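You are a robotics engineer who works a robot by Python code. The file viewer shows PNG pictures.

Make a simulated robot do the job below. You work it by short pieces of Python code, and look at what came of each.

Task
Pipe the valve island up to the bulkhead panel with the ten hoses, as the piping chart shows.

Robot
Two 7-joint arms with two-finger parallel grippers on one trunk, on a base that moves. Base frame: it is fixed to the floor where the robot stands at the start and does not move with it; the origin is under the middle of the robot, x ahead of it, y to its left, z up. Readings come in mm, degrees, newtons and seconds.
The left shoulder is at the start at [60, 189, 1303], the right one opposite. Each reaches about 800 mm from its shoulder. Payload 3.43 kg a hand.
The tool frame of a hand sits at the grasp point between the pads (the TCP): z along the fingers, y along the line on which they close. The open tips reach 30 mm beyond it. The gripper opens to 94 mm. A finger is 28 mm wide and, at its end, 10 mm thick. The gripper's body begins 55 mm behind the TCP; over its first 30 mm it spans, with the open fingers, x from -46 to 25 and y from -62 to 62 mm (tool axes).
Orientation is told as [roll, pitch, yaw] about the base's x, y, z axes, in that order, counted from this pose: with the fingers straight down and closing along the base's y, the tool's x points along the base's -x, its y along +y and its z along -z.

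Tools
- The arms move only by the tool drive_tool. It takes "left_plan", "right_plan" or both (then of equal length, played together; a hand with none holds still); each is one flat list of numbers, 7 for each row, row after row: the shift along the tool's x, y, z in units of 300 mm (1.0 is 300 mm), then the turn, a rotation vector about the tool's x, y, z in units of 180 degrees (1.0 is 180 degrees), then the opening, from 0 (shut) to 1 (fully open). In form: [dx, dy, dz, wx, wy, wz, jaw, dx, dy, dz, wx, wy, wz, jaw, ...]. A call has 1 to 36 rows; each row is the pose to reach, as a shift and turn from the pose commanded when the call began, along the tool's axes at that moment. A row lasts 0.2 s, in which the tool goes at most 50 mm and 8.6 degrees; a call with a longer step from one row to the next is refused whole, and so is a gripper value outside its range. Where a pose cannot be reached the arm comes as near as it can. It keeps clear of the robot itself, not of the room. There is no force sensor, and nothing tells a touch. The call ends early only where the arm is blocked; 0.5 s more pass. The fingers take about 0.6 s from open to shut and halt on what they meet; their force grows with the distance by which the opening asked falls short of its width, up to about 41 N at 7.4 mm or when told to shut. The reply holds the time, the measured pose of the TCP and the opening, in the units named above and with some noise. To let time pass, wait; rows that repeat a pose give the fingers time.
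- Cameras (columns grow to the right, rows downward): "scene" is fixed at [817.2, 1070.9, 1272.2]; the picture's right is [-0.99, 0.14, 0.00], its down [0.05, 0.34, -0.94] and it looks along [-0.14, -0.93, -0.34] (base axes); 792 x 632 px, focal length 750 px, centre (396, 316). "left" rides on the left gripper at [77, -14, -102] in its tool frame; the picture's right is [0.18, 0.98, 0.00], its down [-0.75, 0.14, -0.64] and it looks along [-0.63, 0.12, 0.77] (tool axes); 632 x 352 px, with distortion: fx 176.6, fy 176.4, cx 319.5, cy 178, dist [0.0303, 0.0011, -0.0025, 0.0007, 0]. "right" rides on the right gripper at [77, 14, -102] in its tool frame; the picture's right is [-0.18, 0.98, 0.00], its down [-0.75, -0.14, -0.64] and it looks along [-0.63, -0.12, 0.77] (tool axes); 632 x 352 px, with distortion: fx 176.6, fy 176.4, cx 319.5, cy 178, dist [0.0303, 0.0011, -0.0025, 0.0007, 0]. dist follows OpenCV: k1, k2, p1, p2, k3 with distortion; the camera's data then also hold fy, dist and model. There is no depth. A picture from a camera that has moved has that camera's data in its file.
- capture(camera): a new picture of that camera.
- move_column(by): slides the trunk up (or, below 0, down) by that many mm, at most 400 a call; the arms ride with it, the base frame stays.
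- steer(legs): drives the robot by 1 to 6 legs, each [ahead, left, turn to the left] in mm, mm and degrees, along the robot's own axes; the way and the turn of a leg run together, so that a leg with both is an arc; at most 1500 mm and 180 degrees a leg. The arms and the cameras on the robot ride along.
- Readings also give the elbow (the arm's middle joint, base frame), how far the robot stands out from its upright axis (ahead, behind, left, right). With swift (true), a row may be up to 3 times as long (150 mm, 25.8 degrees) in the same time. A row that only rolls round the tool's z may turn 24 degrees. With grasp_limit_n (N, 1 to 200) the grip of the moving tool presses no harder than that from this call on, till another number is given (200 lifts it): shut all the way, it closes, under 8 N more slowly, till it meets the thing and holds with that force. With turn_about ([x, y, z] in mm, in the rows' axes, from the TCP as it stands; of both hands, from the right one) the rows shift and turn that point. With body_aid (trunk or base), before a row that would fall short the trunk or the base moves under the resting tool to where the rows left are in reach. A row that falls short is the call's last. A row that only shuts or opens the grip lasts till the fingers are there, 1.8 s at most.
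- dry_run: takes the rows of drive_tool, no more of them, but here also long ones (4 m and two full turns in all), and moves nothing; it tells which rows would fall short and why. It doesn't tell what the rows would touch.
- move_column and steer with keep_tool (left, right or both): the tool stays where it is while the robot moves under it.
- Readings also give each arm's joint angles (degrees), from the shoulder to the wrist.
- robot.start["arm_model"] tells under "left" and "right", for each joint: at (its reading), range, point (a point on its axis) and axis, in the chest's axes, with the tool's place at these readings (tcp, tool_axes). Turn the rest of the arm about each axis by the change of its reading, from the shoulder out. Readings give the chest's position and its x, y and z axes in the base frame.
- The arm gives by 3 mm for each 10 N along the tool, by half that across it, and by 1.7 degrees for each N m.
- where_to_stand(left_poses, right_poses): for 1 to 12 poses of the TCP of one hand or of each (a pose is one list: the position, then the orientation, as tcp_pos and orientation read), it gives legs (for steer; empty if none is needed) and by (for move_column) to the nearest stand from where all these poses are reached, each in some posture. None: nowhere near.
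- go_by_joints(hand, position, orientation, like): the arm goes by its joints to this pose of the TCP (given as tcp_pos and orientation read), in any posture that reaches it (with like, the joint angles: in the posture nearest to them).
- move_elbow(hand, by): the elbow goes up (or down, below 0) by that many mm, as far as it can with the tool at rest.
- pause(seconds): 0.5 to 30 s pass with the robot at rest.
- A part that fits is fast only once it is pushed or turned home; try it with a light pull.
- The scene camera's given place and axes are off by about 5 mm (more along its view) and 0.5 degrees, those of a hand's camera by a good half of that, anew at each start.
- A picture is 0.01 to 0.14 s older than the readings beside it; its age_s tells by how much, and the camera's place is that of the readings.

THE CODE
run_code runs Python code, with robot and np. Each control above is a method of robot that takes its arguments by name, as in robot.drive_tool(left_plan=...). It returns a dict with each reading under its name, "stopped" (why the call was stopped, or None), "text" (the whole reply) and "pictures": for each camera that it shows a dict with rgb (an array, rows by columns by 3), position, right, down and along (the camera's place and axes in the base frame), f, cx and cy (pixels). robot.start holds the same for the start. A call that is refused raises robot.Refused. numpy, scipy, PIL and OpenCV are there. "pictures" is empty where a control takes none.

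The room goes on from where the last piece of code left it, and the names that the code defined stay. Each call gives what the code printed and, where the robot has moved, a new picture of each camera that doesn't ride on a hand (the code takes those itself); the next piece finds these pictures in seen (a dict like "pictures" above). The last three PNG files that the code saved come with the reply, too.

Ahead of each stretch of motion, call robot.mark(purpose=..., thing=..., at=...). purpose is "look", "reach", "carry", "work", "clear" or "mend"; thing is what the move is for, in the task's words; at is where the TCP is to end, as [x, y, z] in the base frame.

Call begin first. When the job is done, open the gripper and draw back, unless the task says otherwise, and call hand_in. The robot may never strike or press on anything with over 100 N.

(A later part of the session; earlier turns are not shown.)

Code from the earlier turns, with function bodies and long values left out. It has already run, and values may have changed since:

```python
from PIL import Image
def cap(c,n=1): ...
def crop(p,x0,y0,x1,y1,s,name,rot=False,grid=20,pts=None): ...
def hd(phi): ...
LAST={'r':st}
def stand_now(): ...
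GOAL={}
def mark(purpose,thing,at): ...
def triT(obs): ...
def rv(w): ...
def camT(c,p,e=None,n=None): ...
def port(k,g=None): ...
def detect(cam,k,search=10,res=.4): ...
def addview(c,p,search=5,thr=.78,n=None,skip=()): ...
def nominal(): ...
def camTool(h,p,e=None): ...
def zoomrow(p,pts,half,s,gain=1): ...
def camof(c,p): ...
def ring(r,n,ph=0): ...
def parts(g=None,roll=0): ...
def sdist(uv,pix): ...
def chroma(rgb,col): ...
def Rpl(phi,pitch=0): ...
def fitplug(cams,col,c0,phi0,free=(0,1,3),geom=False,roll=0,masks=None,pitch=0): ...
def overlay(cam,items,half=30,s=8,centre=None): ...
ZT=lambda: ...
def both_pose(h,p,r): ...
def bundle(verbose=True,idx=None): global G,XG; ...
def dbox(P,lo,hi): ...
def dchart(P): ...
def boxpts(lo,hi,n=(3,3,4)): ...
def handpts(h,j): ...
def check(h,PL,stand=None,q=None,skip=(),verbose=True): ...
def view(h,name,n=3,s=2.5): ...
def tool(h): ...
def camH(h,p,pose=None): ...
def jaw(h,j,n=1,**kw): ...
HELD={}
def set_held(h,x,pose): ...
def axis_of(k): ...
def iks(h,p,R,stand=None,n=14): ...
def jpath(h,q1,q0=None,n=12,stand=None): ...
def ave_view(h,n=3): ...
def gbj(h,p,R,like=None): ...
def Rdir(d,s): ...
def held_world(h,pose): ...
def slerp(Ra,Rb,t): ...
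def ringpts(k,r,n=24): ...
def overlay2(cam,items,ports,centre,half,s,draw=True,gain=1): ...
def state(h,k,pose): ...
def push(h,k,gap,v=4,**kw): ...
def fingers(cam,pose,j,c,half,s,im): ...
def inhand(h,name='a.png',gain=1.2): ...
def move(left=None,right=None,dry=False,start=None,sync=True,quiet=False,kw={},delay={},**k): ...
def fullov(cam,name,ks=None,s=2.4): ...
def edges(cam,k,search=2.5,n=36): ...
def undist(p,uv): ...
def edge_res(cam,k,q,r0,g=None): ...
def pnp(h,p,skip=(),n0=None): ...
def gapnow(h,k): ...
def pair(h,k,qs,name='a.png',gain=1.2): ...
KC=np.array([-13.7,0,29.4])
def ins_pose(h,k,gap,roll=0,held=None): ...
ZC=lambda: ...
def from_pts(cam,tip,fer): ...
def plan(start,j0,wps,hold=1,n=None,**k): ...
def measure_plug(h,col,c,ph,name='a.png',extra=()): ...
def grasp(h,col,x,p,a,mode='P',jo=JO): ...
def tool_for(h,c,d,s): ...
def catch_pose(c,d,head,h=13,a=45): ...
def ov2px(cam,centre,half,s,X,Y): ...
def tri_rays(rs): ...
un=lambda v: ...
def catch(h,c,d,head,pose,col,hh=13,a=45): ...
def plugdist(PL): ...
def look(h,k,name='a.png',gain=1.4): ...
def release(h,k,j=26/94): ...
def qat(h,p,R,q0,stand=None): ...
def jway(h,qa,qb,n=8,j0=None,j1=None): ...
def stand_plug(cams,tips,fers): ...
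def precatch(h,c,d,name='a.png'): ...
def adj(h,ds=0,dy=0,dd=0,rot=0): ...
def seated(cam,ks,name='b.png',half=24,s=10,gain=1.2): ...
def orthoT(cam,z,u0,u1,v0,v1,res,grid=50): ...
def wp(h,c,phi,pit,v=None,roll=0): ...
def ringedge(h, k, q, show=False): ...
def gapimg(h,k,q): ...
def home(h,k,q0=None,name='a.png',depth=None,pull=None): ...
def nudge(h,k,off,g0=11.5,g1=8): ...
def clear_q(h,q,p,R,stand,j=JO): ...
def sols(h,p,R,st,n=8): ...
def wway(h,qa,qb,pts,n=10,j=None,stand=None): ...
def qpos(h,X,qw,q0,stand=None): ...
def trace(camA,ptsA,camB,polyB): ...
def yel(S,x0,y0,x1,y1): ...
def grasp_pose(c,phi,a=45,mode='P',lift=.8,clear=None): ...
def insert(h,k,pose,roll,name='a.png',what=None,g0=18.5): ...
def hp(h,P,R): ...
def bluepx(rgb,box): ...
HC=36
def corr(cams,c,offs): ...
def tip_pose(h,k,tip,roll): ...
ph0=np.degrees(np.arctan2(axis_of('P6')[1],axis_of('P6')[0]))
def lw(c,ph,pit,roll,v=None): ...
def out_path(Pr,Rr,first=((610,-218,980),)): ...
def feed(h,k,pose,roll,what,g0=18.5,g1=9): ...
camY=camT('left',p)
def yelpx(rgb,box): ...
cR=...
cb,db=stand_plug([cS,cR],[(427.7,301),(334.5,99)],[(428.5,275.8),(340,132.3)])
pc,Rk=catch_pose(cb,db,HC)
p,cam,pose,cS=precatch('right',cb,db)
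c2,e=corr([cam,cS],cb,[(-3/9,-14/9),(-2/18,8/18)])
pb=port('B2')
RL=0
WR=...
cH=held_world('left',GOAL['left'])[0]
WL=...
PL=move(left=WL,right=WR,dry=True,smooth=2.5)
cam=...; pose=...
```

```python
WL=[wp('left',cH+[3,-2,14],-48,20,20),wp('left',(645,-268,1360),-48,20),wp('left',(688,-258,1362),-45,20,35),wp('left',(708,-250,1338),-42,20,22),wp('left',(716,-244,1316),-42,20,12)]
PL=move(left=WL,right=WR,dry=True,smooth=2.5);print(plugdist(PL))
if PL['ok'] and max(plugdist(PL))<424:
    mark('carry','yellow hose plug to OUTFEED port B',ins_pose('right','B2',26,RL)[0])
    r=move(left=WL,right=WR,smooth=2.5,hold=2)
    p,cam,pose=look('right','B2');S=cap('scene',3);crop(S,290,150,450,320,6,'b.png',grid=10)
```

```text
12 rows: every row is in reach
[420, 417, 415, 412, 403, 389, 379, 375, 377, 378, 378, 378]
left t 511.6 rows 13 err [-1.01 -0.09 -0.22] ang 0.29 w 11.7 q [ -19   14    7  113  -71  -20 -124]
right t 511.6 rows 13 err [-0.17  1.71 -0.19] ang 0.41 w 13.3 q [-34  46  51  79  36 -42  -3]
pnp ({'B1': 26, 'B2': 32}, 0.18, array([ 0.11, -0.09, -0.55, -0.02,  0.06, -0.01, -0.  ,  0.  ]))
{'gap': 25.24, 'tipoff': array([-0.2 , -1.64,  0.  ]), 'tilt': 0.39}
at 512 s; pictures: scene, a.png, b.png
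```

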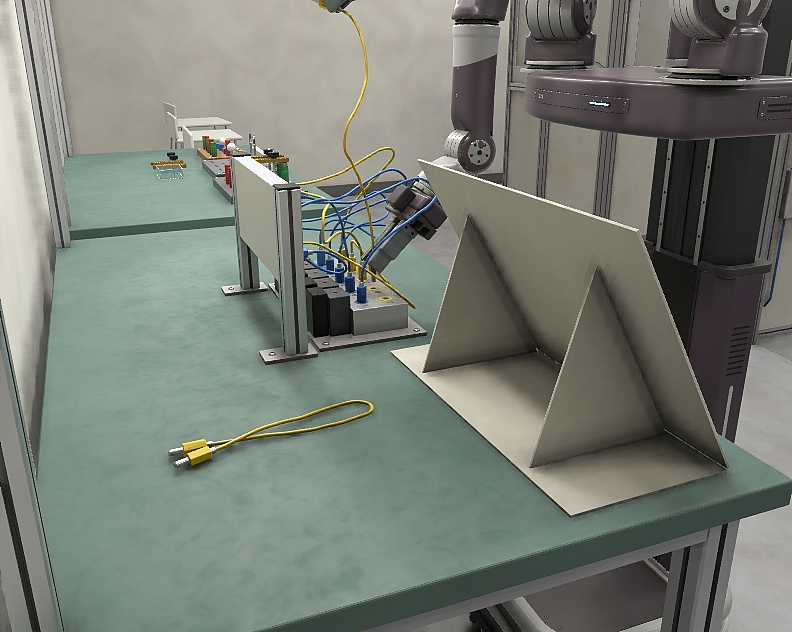

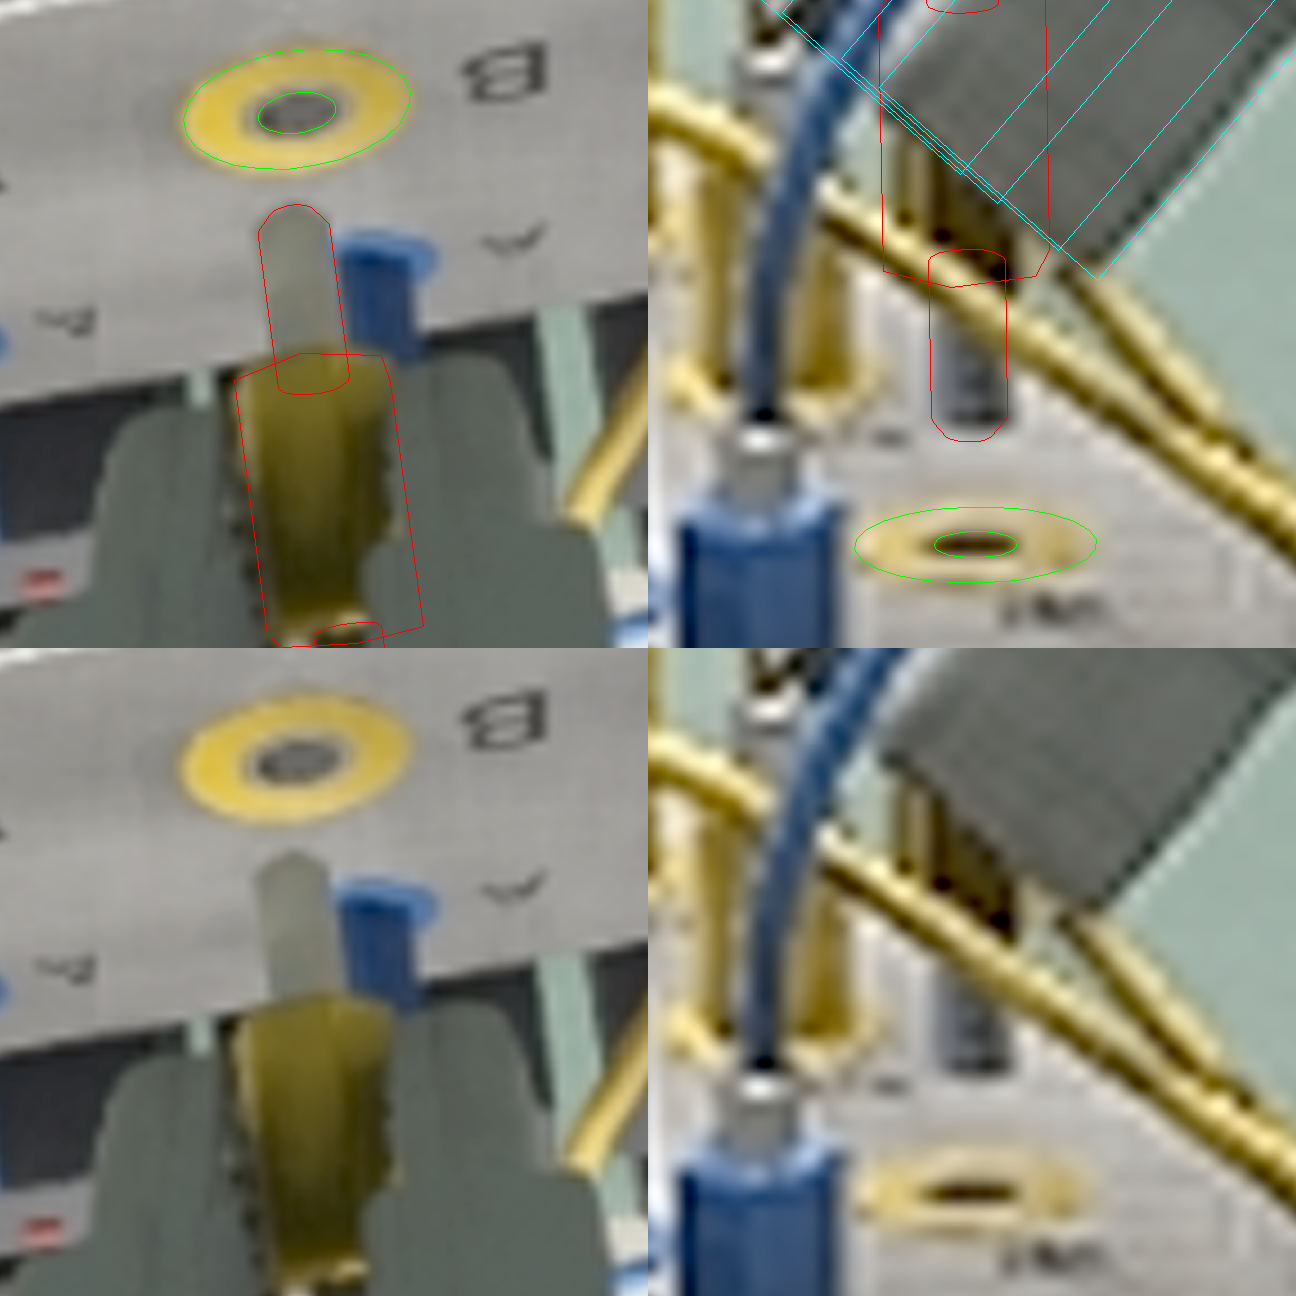

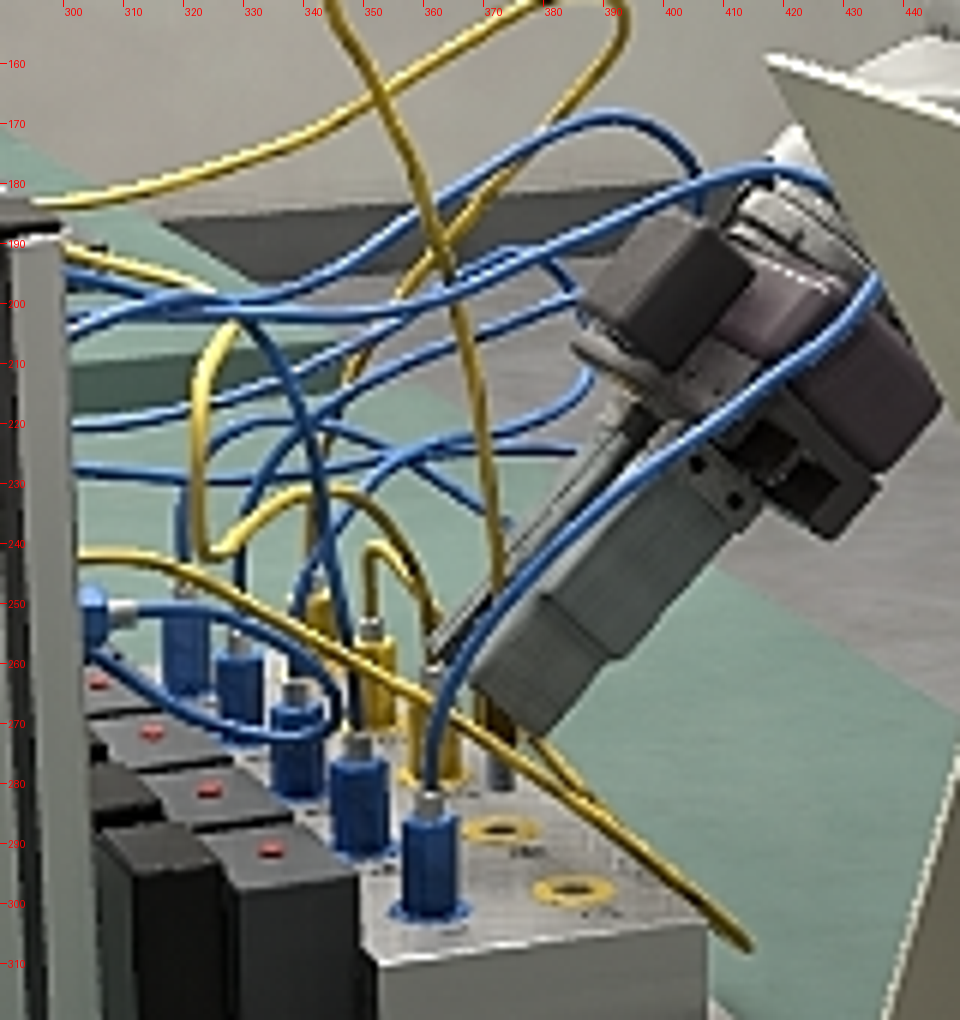

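```python
adj('right',.3,-.15,0)
ok=insert('right','B2',pose,RL,what='yellow hose plug into OUTFEED port B');print(ok)
S=cap('scene',3);crop(S,290,150,450,320,6,'b.png',grid=10)
```

```text
cmd gap 18.5 {'gap': 18.83, 'tipoff': array([ 0.96, -0.47,  0.  ]), 'tilt': 0.13} rings 1 0.25 reading 19.5
   cmd gap 9.0 {'gap': 10.53, 'tipoff': array([ 0.75, -0.02,  0.  ]), 'tilt': 0.28} rings 1 0.24 reading 10.87
   cmd gap -7.25 {'gap': 0.38, 'tipoff': array([0.76, 0.06, 0.  ]), 'tilt': 1.12} rings 1 0.29 reading 0.45
   cmd gap 2.13 {'gap': 0.66, 'tipoff': array([0.79, 0.11, 0.  ]), 'tilt': 0.27} rings 1 0.26 reading 1.22
pulled: moved 0.28 t 516.6 ring edge [0.61, 0.83]
True
at 517 s; pictures: scene, a.png, b.png
```

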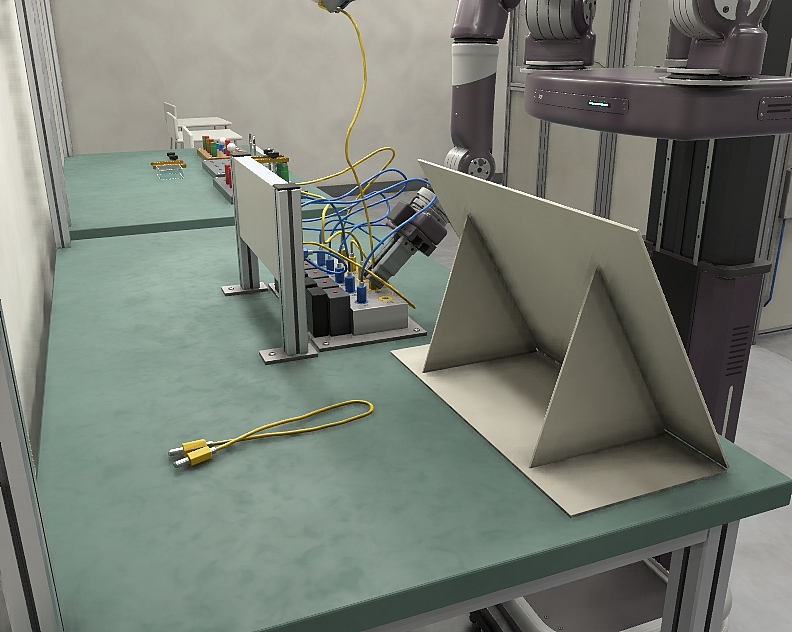

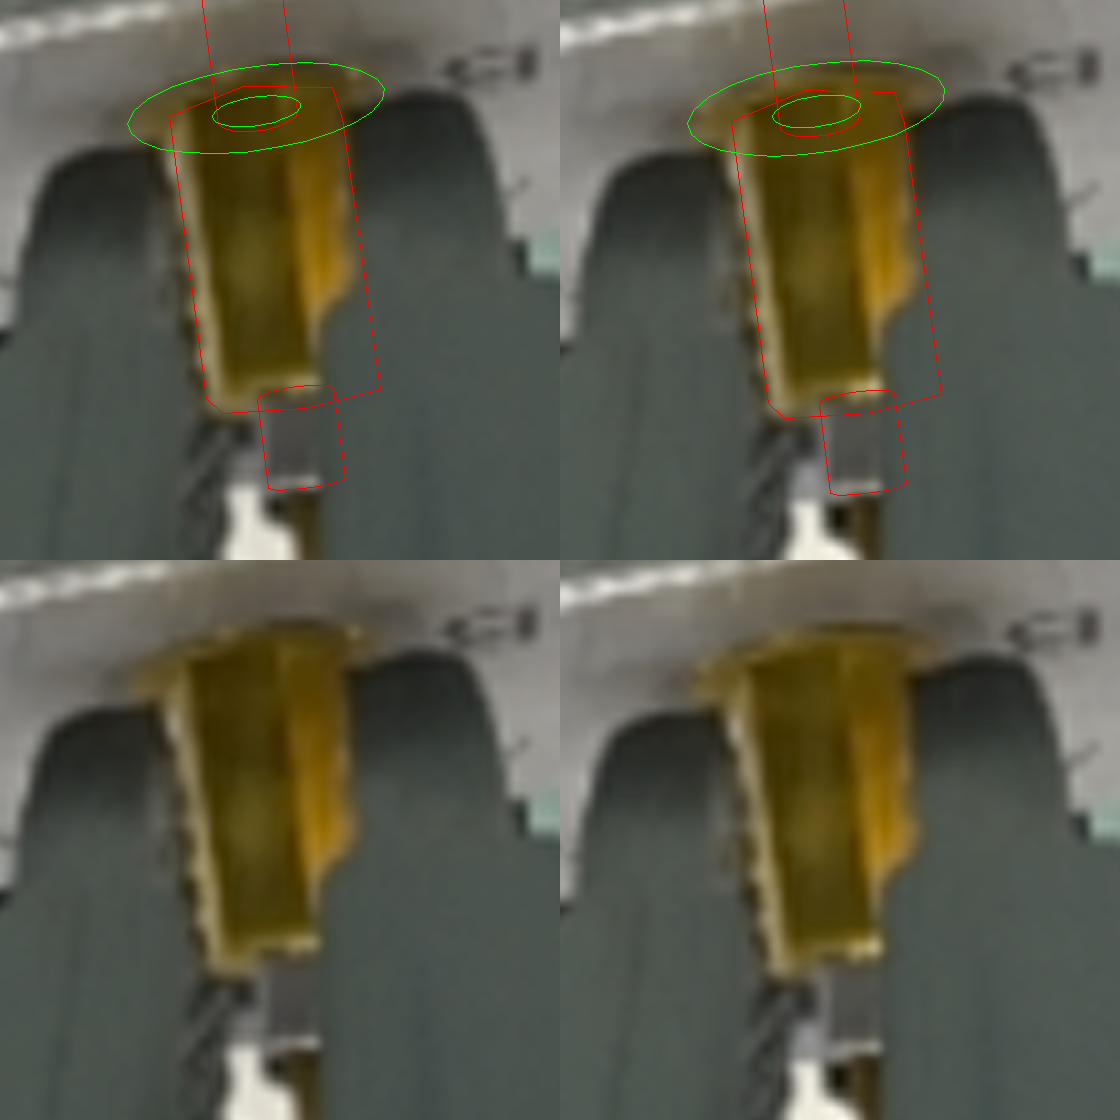

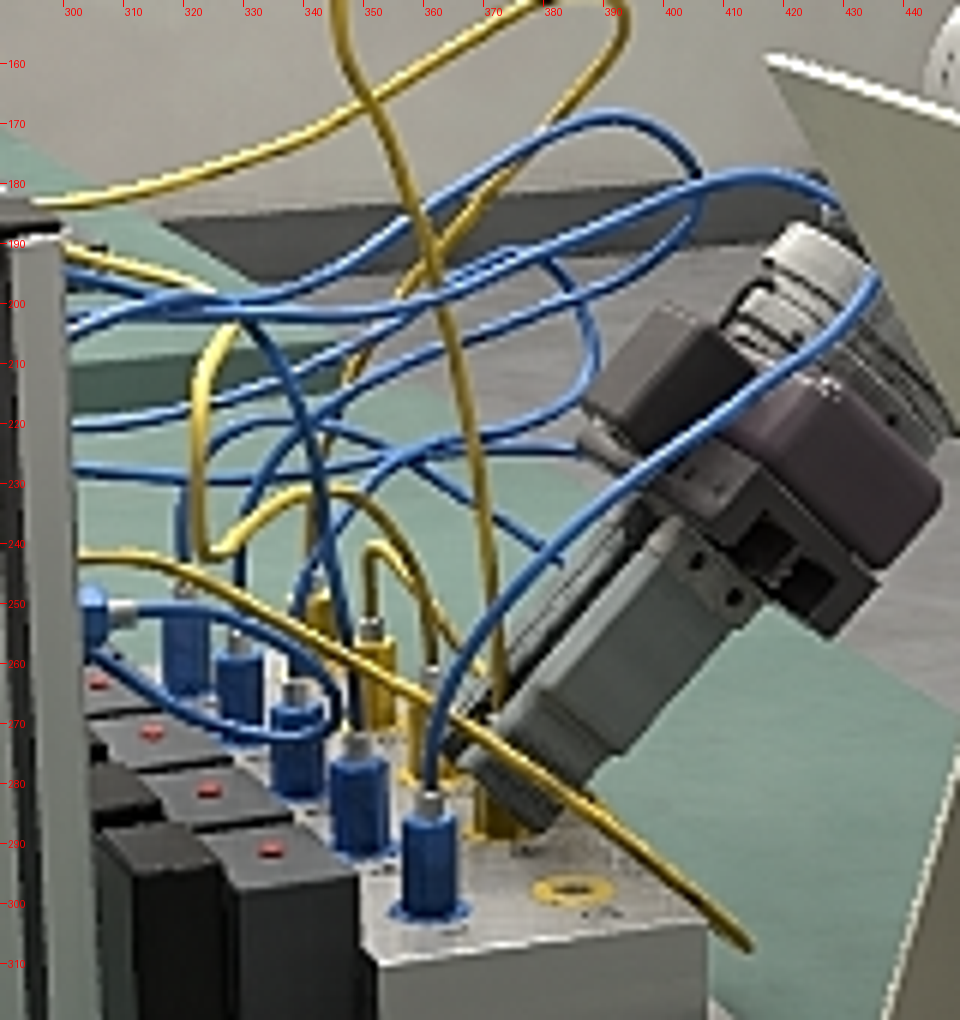

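```python
RR=3;qa=np.array(LAST['r']['left_joint angles'],float);st=stand_now()
Pf,Rf=ins_pose('left','P1',28,RR);cf=held_world('left',(Pf,Rf))[0];print(cf,[s for s in sols('left',Pf,Rf,st) if s[0][4]<20])
P2,R2,_=lw((748,-140,1110),0,0,RR);q2=qat('left',P2,R2,[-22,30,25,85,-75,18,-90]);print(q2)
ww=wway('left',qa,q2,[GOAL['left'][0],(705,-175,1270),P2],n=7,j=0.)
WL=ww+[lw((760,-138,1058),ph0,0,RR,30),(Pf,Rf,0.,12)]
for w in WL: print(hp('left',w[0],w[1]))
Pr,Rr=GOAL['right'];Pr=Pr+axis_of('B2')*3
WR=out_path(Pr,Rr,first=((590,-215,975),))
PL=move(left=WL,right=WR,dry=True,smooth=2,sync=False,delay={'left':7})
qs=check('left',PL['left']);print(np.round(qs[::2]).astype(int));qs=check('right',PL['right']);print(np.round(qs[::4]).astype(int))
print([round(np.linalg.norm(a[0]-b[0])) for a,b in zip(PL['left'],PL['right'])])
```

```text
[ 771.37 -144.39 1048.93] [([-21, 49, 12, 93, -115, 16, -48], (27, 'fing/postL'))]
[-21.41  24.89  36.96  84.81 -85.89  14.33 -78.12]
(array([ 719., -221., 1290.]), -35, 16, 'roll', 2)
(array([ 722., -198., 1263.]), -28, 11, 'roll', 3)
(array([ 726., -180., 1235.]), -22, 8, 'roll', 3)
(array([ 731., -170., 1203.]), -16, 4, 'roll', 2)
(array([ 737., -160., 1172.]), -11, 2, 'roll', 1)
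(array([ 742., -150., 1141.]), -5, 0, 'roll', -1)
(array([ 748., -140., 1110.]), 0, 0, 'roll', -3)
(array([ 760., -138., 1058.]), 0, 0, 'roll', -3)
(array([ 771., -144., 1049.]), 0, 0, 'roll', -3)
21 rows: every row is in reach
left ik worst 0.3 end q [ -21   25   66   49  -64   16 -101] near: []
[[ -18   15    6  113  -74  -20 -121]
 [ -18   15    6  113  -74  -20 -121]
 [ -18   15    6  113  -74  -20 -121]
 [ -18   15    6  113  -74  -20 -121]
 [ -18   16    6  113  -72  -16 -120]
 [ -18   18   10  112  -65   -7 -118]
 [ -20   11   43   86  -52    6 -121]
 [ -21   13   64   62  -60   16 -106]
 [ -21   22   68   51  -64   16 -101]
 [ -21   25   66   49  -64   16 -101]
 [ -21   25   66   49  -64   16 -101]]
right ik worst 0.3 end q [ 14 -14  40 122   2 -15  -1] near: [(('fing', 'block'), 7, 0)]
[[-35  51  50  76  36 -42  -2]
 [-33  33  65  95  17 -57   5]
 [ 18  19  64 113 -47 -55 -16]
 [ 31   4  37 131 -72 -42  12]
 [ 20  -8  36 130 -36 -26  18]
 [ 14 -14  40 122   2 -15  -1]]
[394, 384, 376, 376, 379, 383, 382, 374, 353, 325, 307, 303, 309, 324, 343, 361, 378, 389, 397, 399, 399]
at 517 s; pictures: scene
```

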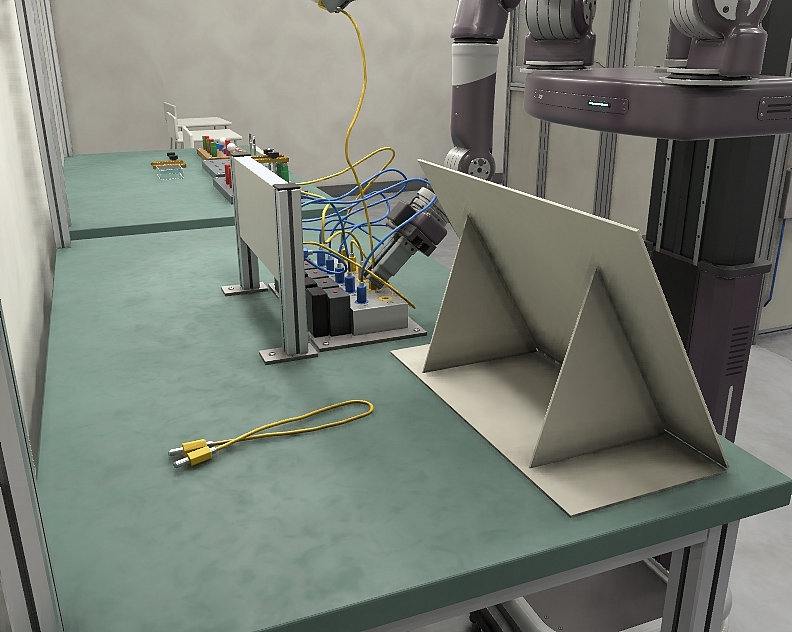

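```python
P1,R1,_=lw((787,-195,1308),-25,8,0);q1=qat('left',P1,R1,qa);print(q1)
P2,R2,_=lw((780,-142,1135),0,0,RR);q2=qat('left',P2,R2,[-22,30,25,85,-75,18,-90]);print(q2)
ww=wway('left',qa,q1,[GOAL['left'][0],P1],n=2,j=0.)+wway('left',q1,q2,[P1,(772,-150,1255),P2],n=5,j=0.)
WL=ww+[lw((769,-141,1085),ph0,0,RR,30),lw((768,-142,1056),ph0,0,RR,25),(Pf,Rf,0.,10)]
for w in WL: print(hp('left',w[0],w[1]))
PL=move(left=WL,right=WR,dry=True,smooth=2,sync=False,delay={'left':5})
qs=check('left',PL['left']);print(np.round(qs[::2]).astype(int))
dist=[round(np.linalg.norm(held_world('left',a[:2])[0]-(port('B2')+[0,0,11.5]))) for a in PL['left']];print(dist)
print([round(np.linalg.norm(a[0]-b[0])) for a,b in zip(PL['left'],PL['right'])])
if PL['ok'] and max(dist)<416:
    mark('clear','yellow hose plug in OUTFEED port B',Pr-Rr[:,2]*38)
    release('right','B2')
    WR=out_path(*GOAL['right'],first=((590,-215,975),))
    mark('carry','yellow hose plug to panel port 1',Pf)
    r=move(left=WL,right=WR,smooth=2,sync=False,delay={'left':5},start={'left':GOAL['left'],'right':GOAL['right']},hold=2)
    p,cam,pose=look('left','P1');S=cap('scene',3);crop(S,270,130,450,320,5.5,'b.png',grid=10)
    Image.fromarray(p['rgb']).resize((1264,704),Image.BICUBIC).save('c.png')
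```

```text
[ -17.08   31.71  -11.09  101.07 -160.19  -16.59  -24.97]
[-20.13  33.55  20.55  87.72 -68.37  14.67 -97.3 ]
(array([ 750., -221., 1311.]), -35, 13, 'roll', 3)
(array([ 787., -195., 1308.]), -25, 8, 'roll', 0)
(array([ 789., -179., 1276.]), -20, 9, 'roll', 3)
(array([ 791., -162., 1244.]), -14, 9, 'roll', 4)
(array([ 789., -153., 1209.]), -9, 7, 'roll', 3)
(array([ 785., -147., 1172.]), -5, 4, 'roll', 0)
(array([ 780., -142., 1135.]), 0, 0, 'roll', -3)
(array([ 769., -141., 1085.]), 0, 0, 'roll', -3)
(array([ 768., -142., 1056.]), 0, 0, 'roll', -3)
(array([ 771., -144., 1049.]), 0, 0, 'roll', -3)
21 rows: every row is in reach
left ik worst 0.3 end q [ -21   58   -5  103 -119   16  -44] near: []
[[ -18   15    6  113  -74  -20 -121]
 [ -18   15    6  113  -74  -20 -121]
 [ -18   15    6  113  -74  -20 -121]
 [ -17   22   -4  111 -100  -17  -92]
 [ -16   32  -11  104 -147  -14  -37]
 [ -16   37   -9  109 -145   -1  -31]
 [ -20   48  -11  108  -89   12  -78]
 [ -21   54   -8  106 -108   15  -55]
 [ -21   58   -5  104 -119   16  -44]
 [ -21   58   -5  103 -119   16  -44]
 [ -21   58   -5  103 -119   16  -44]]
[404, 404, 404, 404, 404, 404, 403, 404, 397, 371, 333, 294, 257, 228, 202, 184, 175, 174, 174, 174, 174]
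[394, 384, 376, 376, 379, 385, 395, 408, 404, 378, 356, 346, 344, 347, 356, 368, 380, 390, 397, 399, 399]
right released 26.2 None
left t 522.9 rows 22 err [-1.02  1.7  -0.61] ang 0.18 w 11.7 q [ -21   56   -1  102 -123   17  -40]
right t 522.9 rows 22 err [ 0.17 -1.23 -1.57] ang 0.23 w 43.9 q [ 15 -11  35 126  -3 -18   2]
pnp ({'P1': 22, 'P8': 12}, 0.19, array([-0.14, -1.93, -0.22, -0.1 ,  0.01, -0.05,  0.  , -0.  ]))
{'gap': 29.15, 'tipoff': array([ 0.01, -0.61, -0.72]), 'tilt': 0.16}
at 523 s; pictures: scene, a.png, b.png, c.png
```

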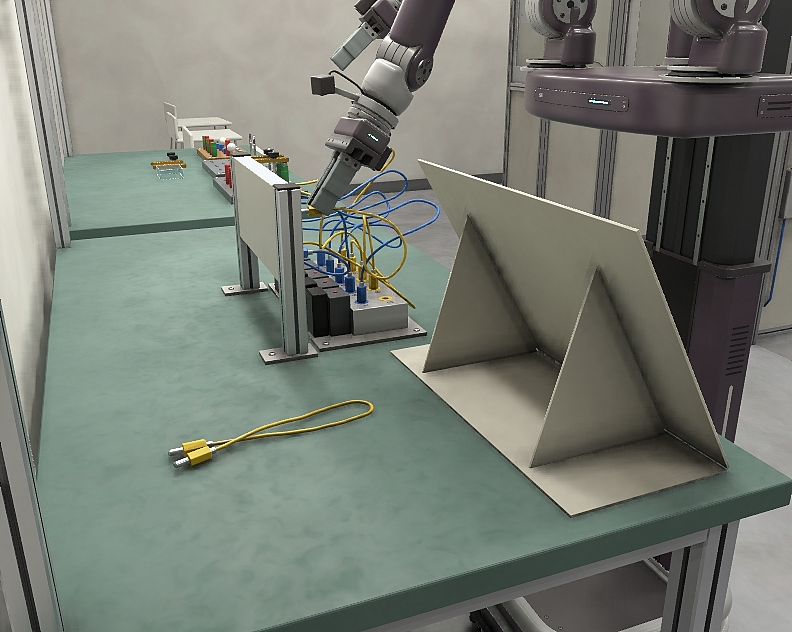

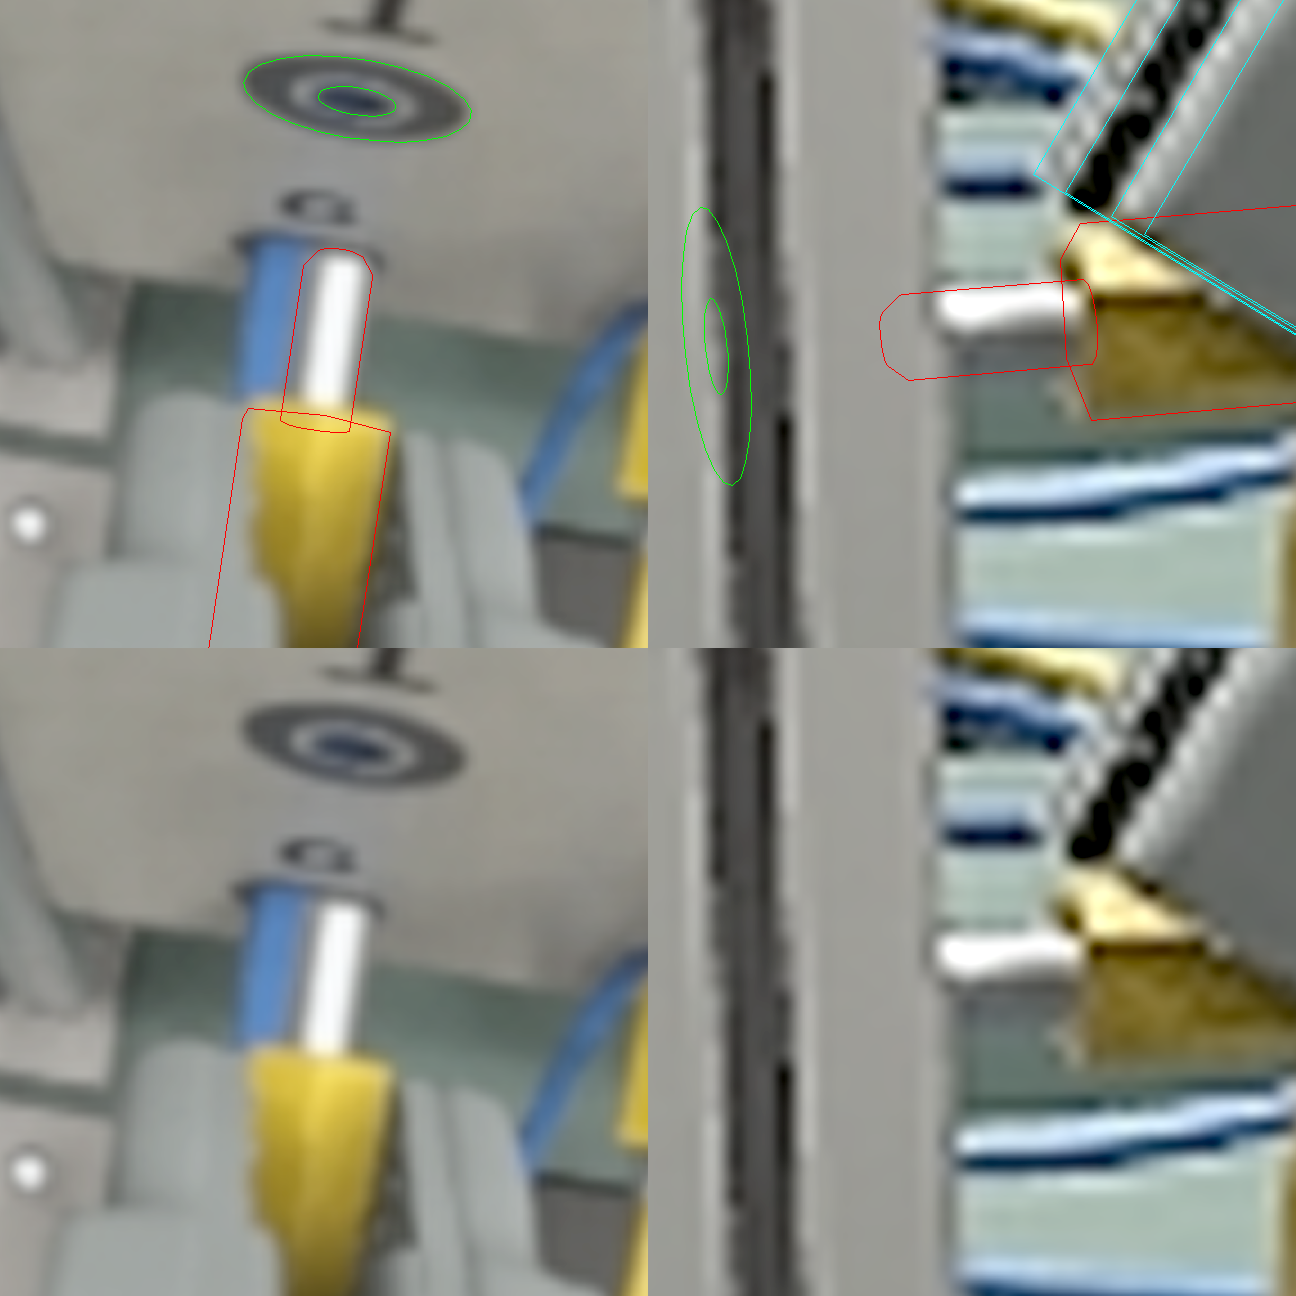

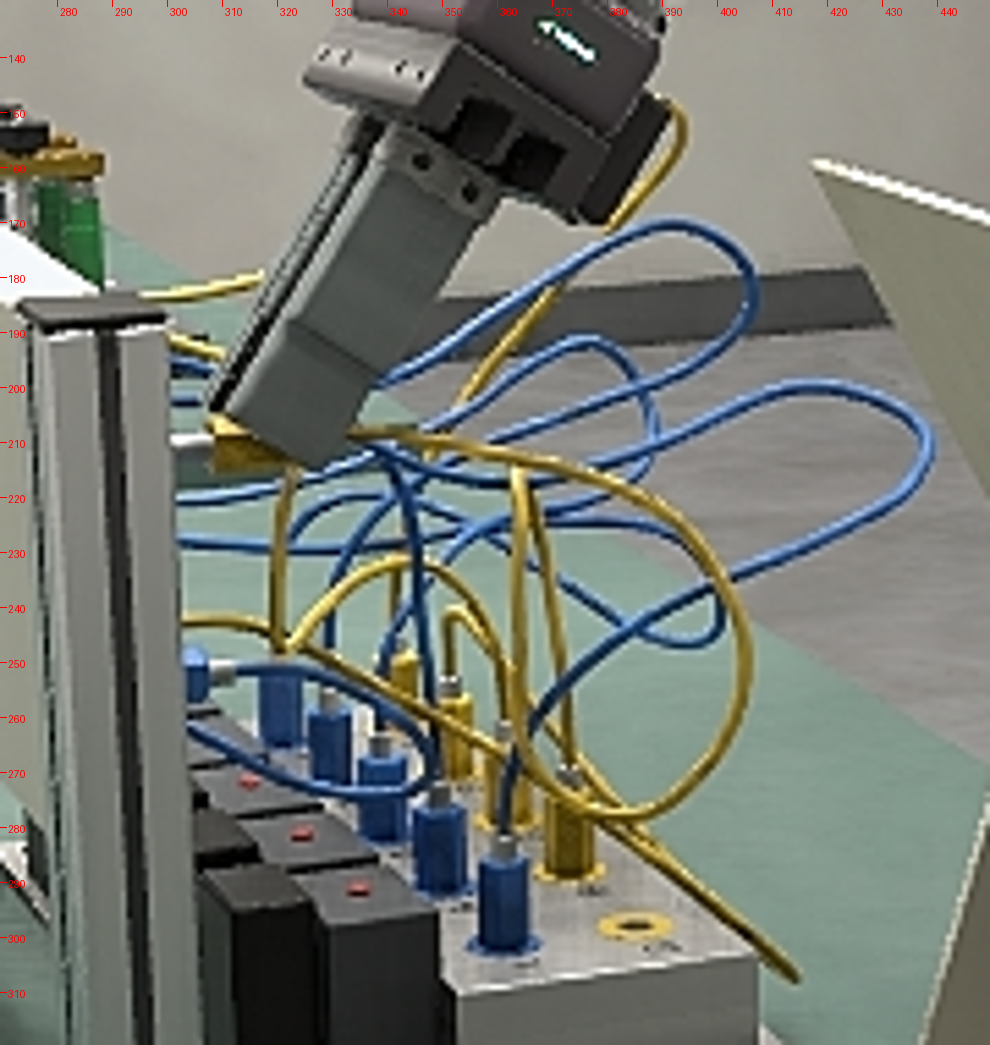

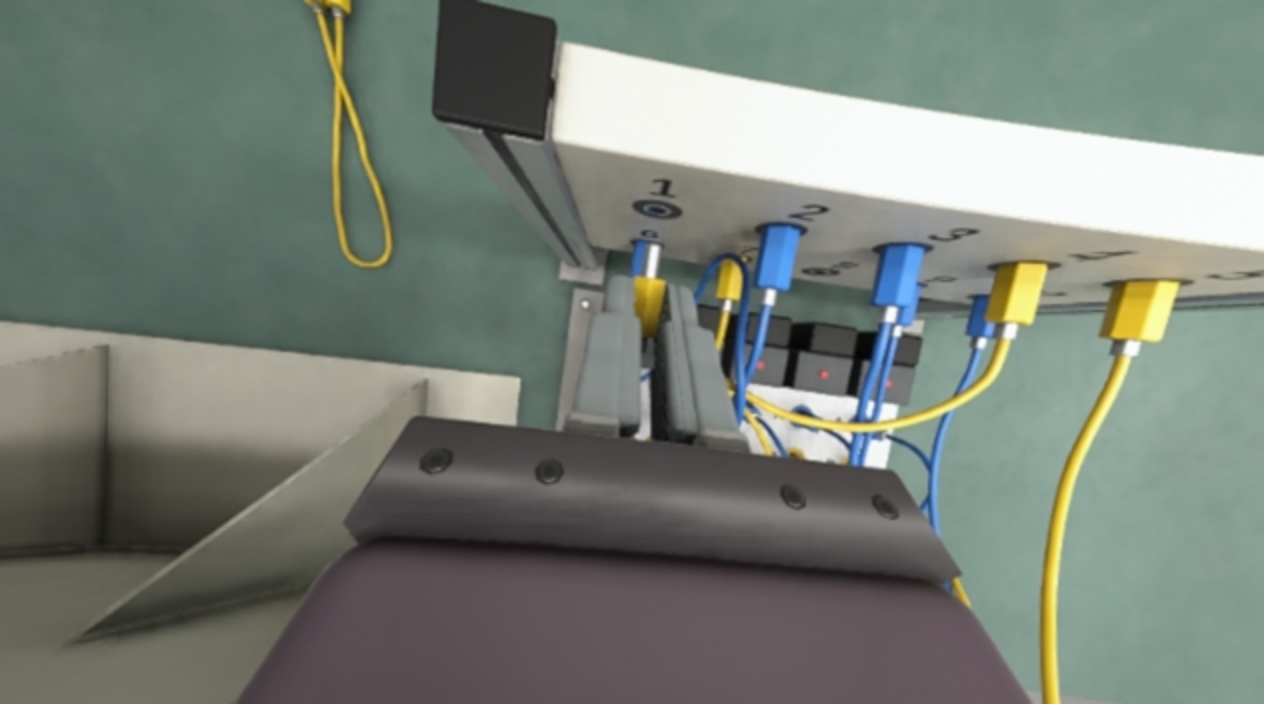

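```python
adj('left',0,-.1,.2)
ok=insert('left','P1',pose,RR,what='yellow hose plug into panel port 1');print(ok)
```

```text
cmd gap 18.5 {'gap': 18.14, 'tipoff': array([-0.  ,  0.05,  0.16]), 'tilt': 0.24} rings 0 0.0 reading 18.14
   cmd gap 9.0 {'gap': 9.87, 'tipoff': array([-0.  ,  0.49, -0.44]), 'tilt': 0.05} rings 0 0.0 reading 9.87
   cmd gap -6.46 {'gap': -0.12, 'tipoff': array([-0.01,  0.91,  1.12]), 'tilt': 0.57} rings 0 0.0 reading -0.12
   cmd gap 1.44 {'gap': -0.5, 'tipoff': array([-0.01,  0.78,  0.78]), 'tilt': 0.06} rings 0 0.0 reading -0.5
pulled: moved -0.38 t 528.0 ring edge 
True
at 528 s; pictures: scene, a.png
```

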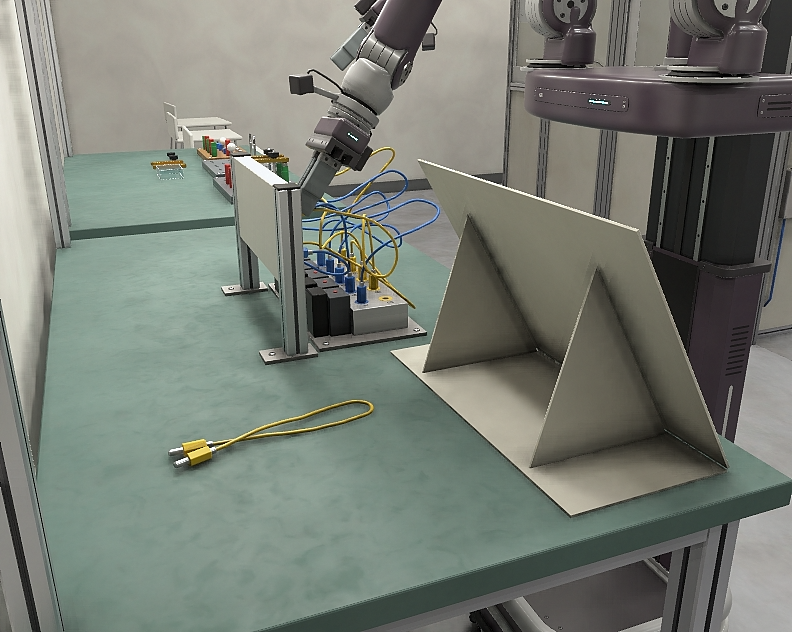

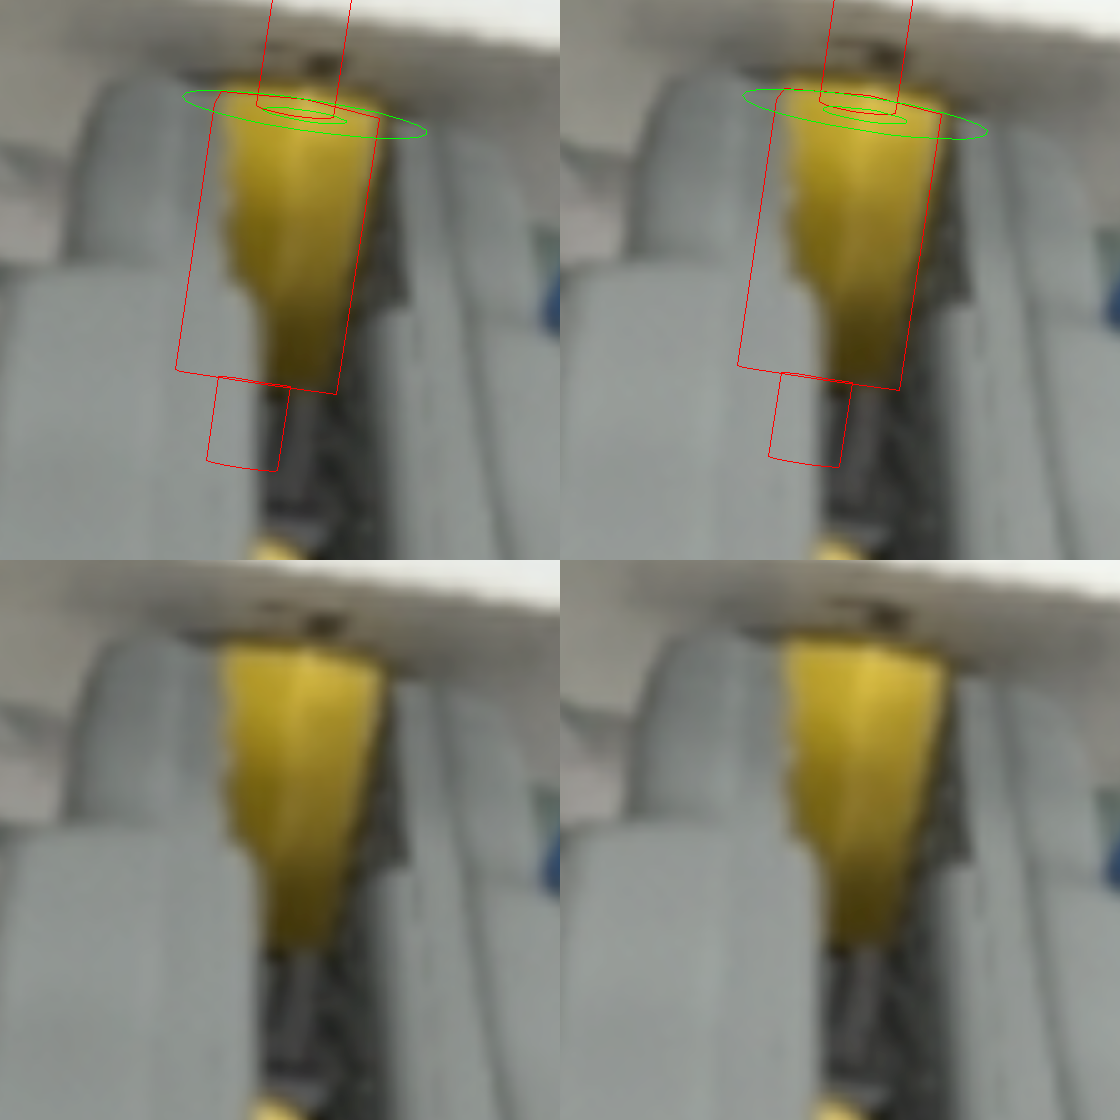

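```python
pA=ave_view('left',3);camA=camT('left',pA)
P,R=GOAL['left']
mark('clear','yellow hose plug in panel port 1',P-R[:,2]*55)
release('left','P1')
P,R=GOAL['left']
r=move(left=[(P-R[:,2]*55+[-5,0,0],R,26/94,25)],start={'left':(P,R)},smooth=1.5)
p=ave_view('left',4);cam,pose,info=pnp('left',p);print(info);pB=p;camB=cam
seated(cam,['P1','P2','P3','P4','P5'],'b.png',half=20,s=7)
crop(p,280,90,520,260,5.5,'c.png')
S=cap('scene',5);cS=camT('scene',S);crop(S,290,135,450,320,6,'a.png',grid=10)
```

```text
left released 26.7 None
left t 530.1 rows 5 err [ 2.28 -0.57  0.97] ang 0.3 w 26.8 q [ -22   50   -4  106 -106   16  -57]
({'B1': 15}, 0.13, array([-0.14, -0.29,  0.04, -0.05,  0.02,  0.01,  0.03,  0.  ]))
at 530 s; pictures: scene, b.png, c.png, a.png
```

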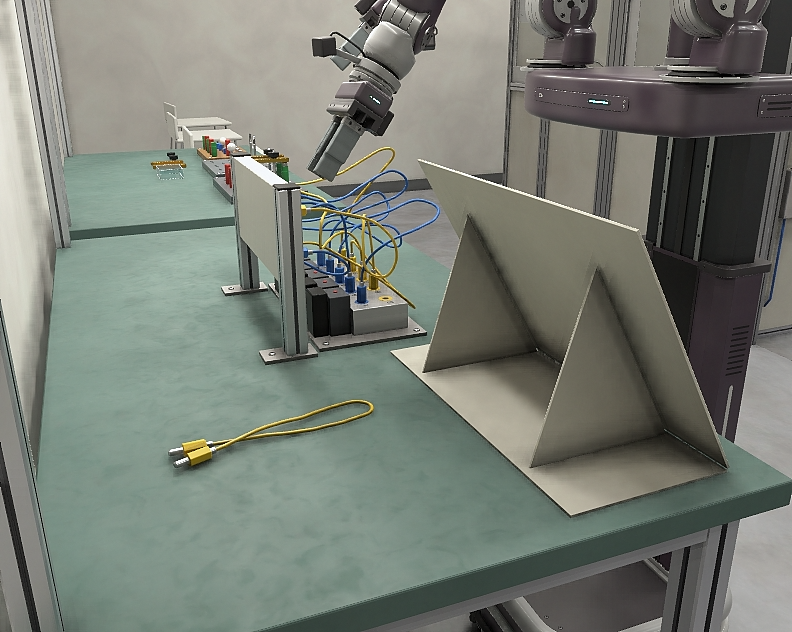

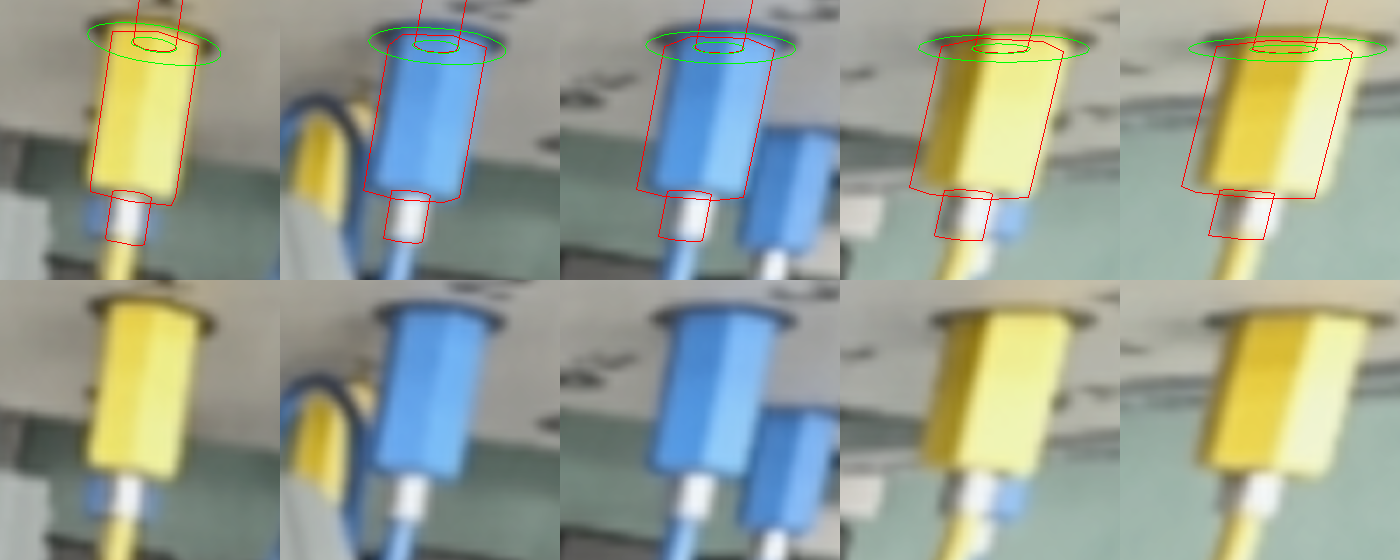

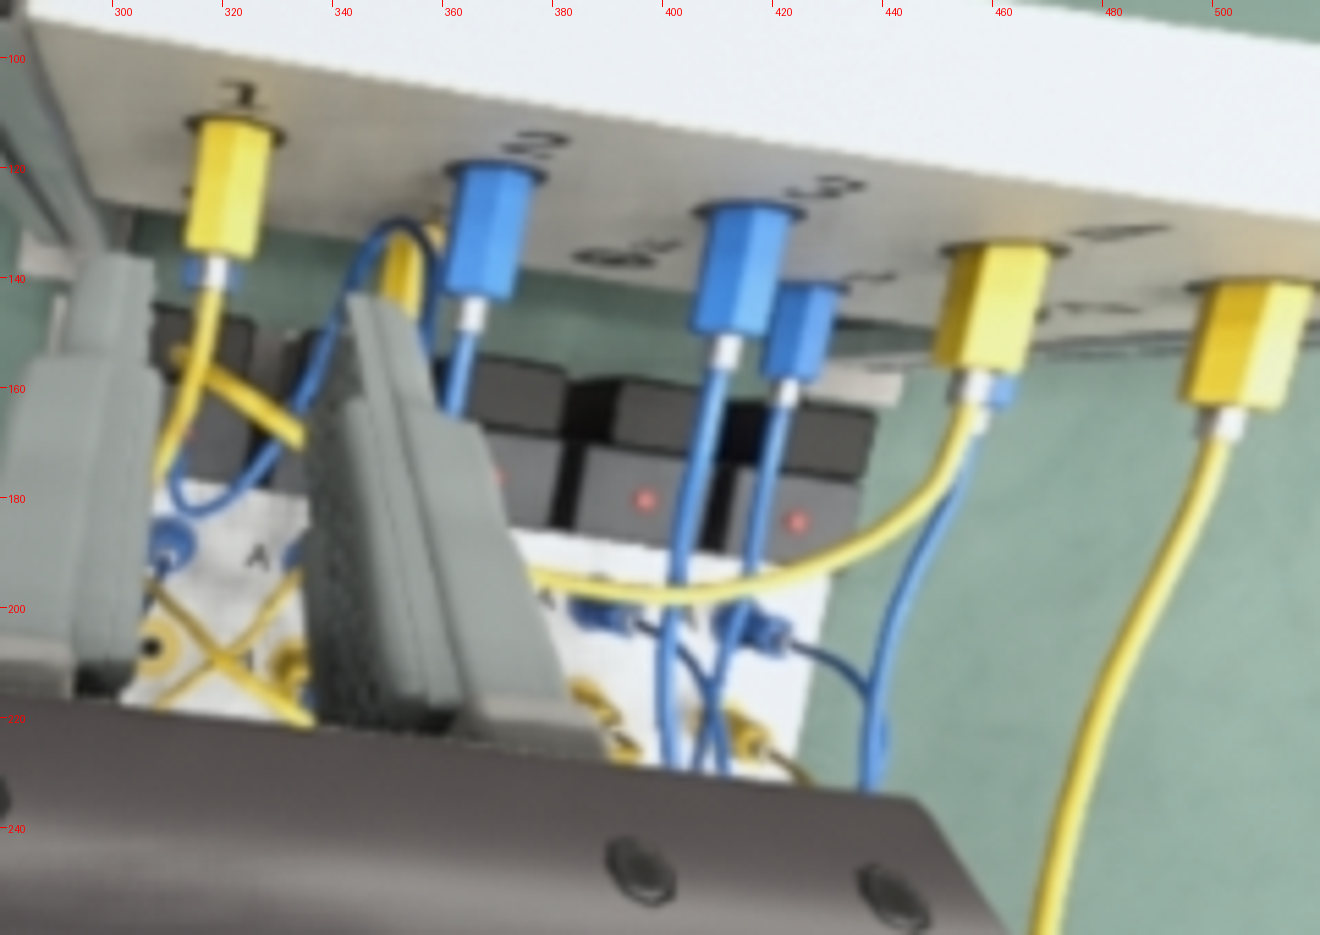

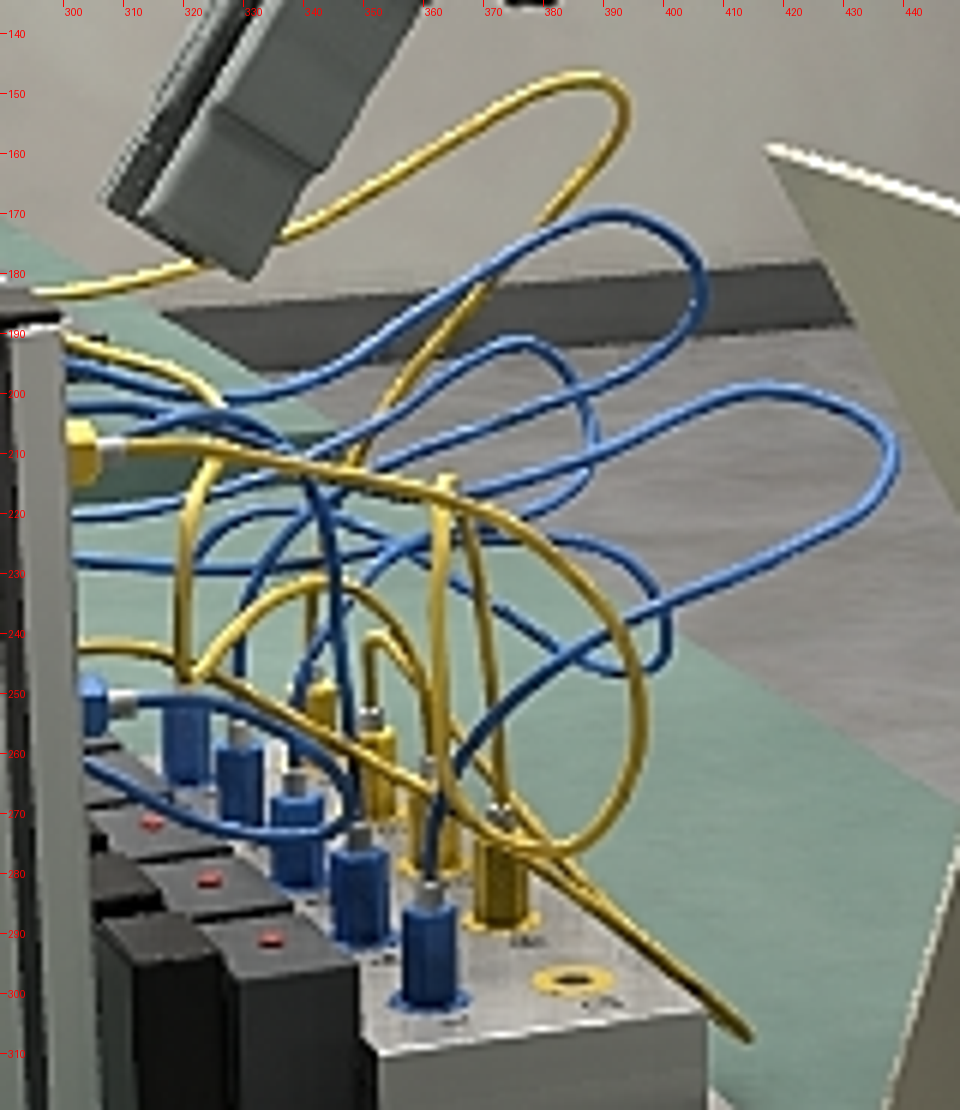

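```python
print(KC,ZT(),ZC())
print(triT([(cS,173.5,464.5),(camY,185.7,154.5)]),triT([(cS,215,448),(camY,194.8,198)]))
print(triT([(cS,168.5,453),(camY,213.3,157.3)]),triT([(cS,212,442),(camY,208.3,200.3)]))
```

```text
[-13.7   0.   29.4] 859.5483698364982 867.5483698364982
(array([1012.06,  154.51,  867.59]), [0.5, 0.5]) (array([968.96, 138.66, 868.25]), [0.4, 0.4])
(array([1014.91,  128.97,  867.32]), [0.1, 0.1]) (array([969.69, 125.36, 868.67]), [0.0, 0.0])
at 530 s; pictures: none, as the robot has not moved
```

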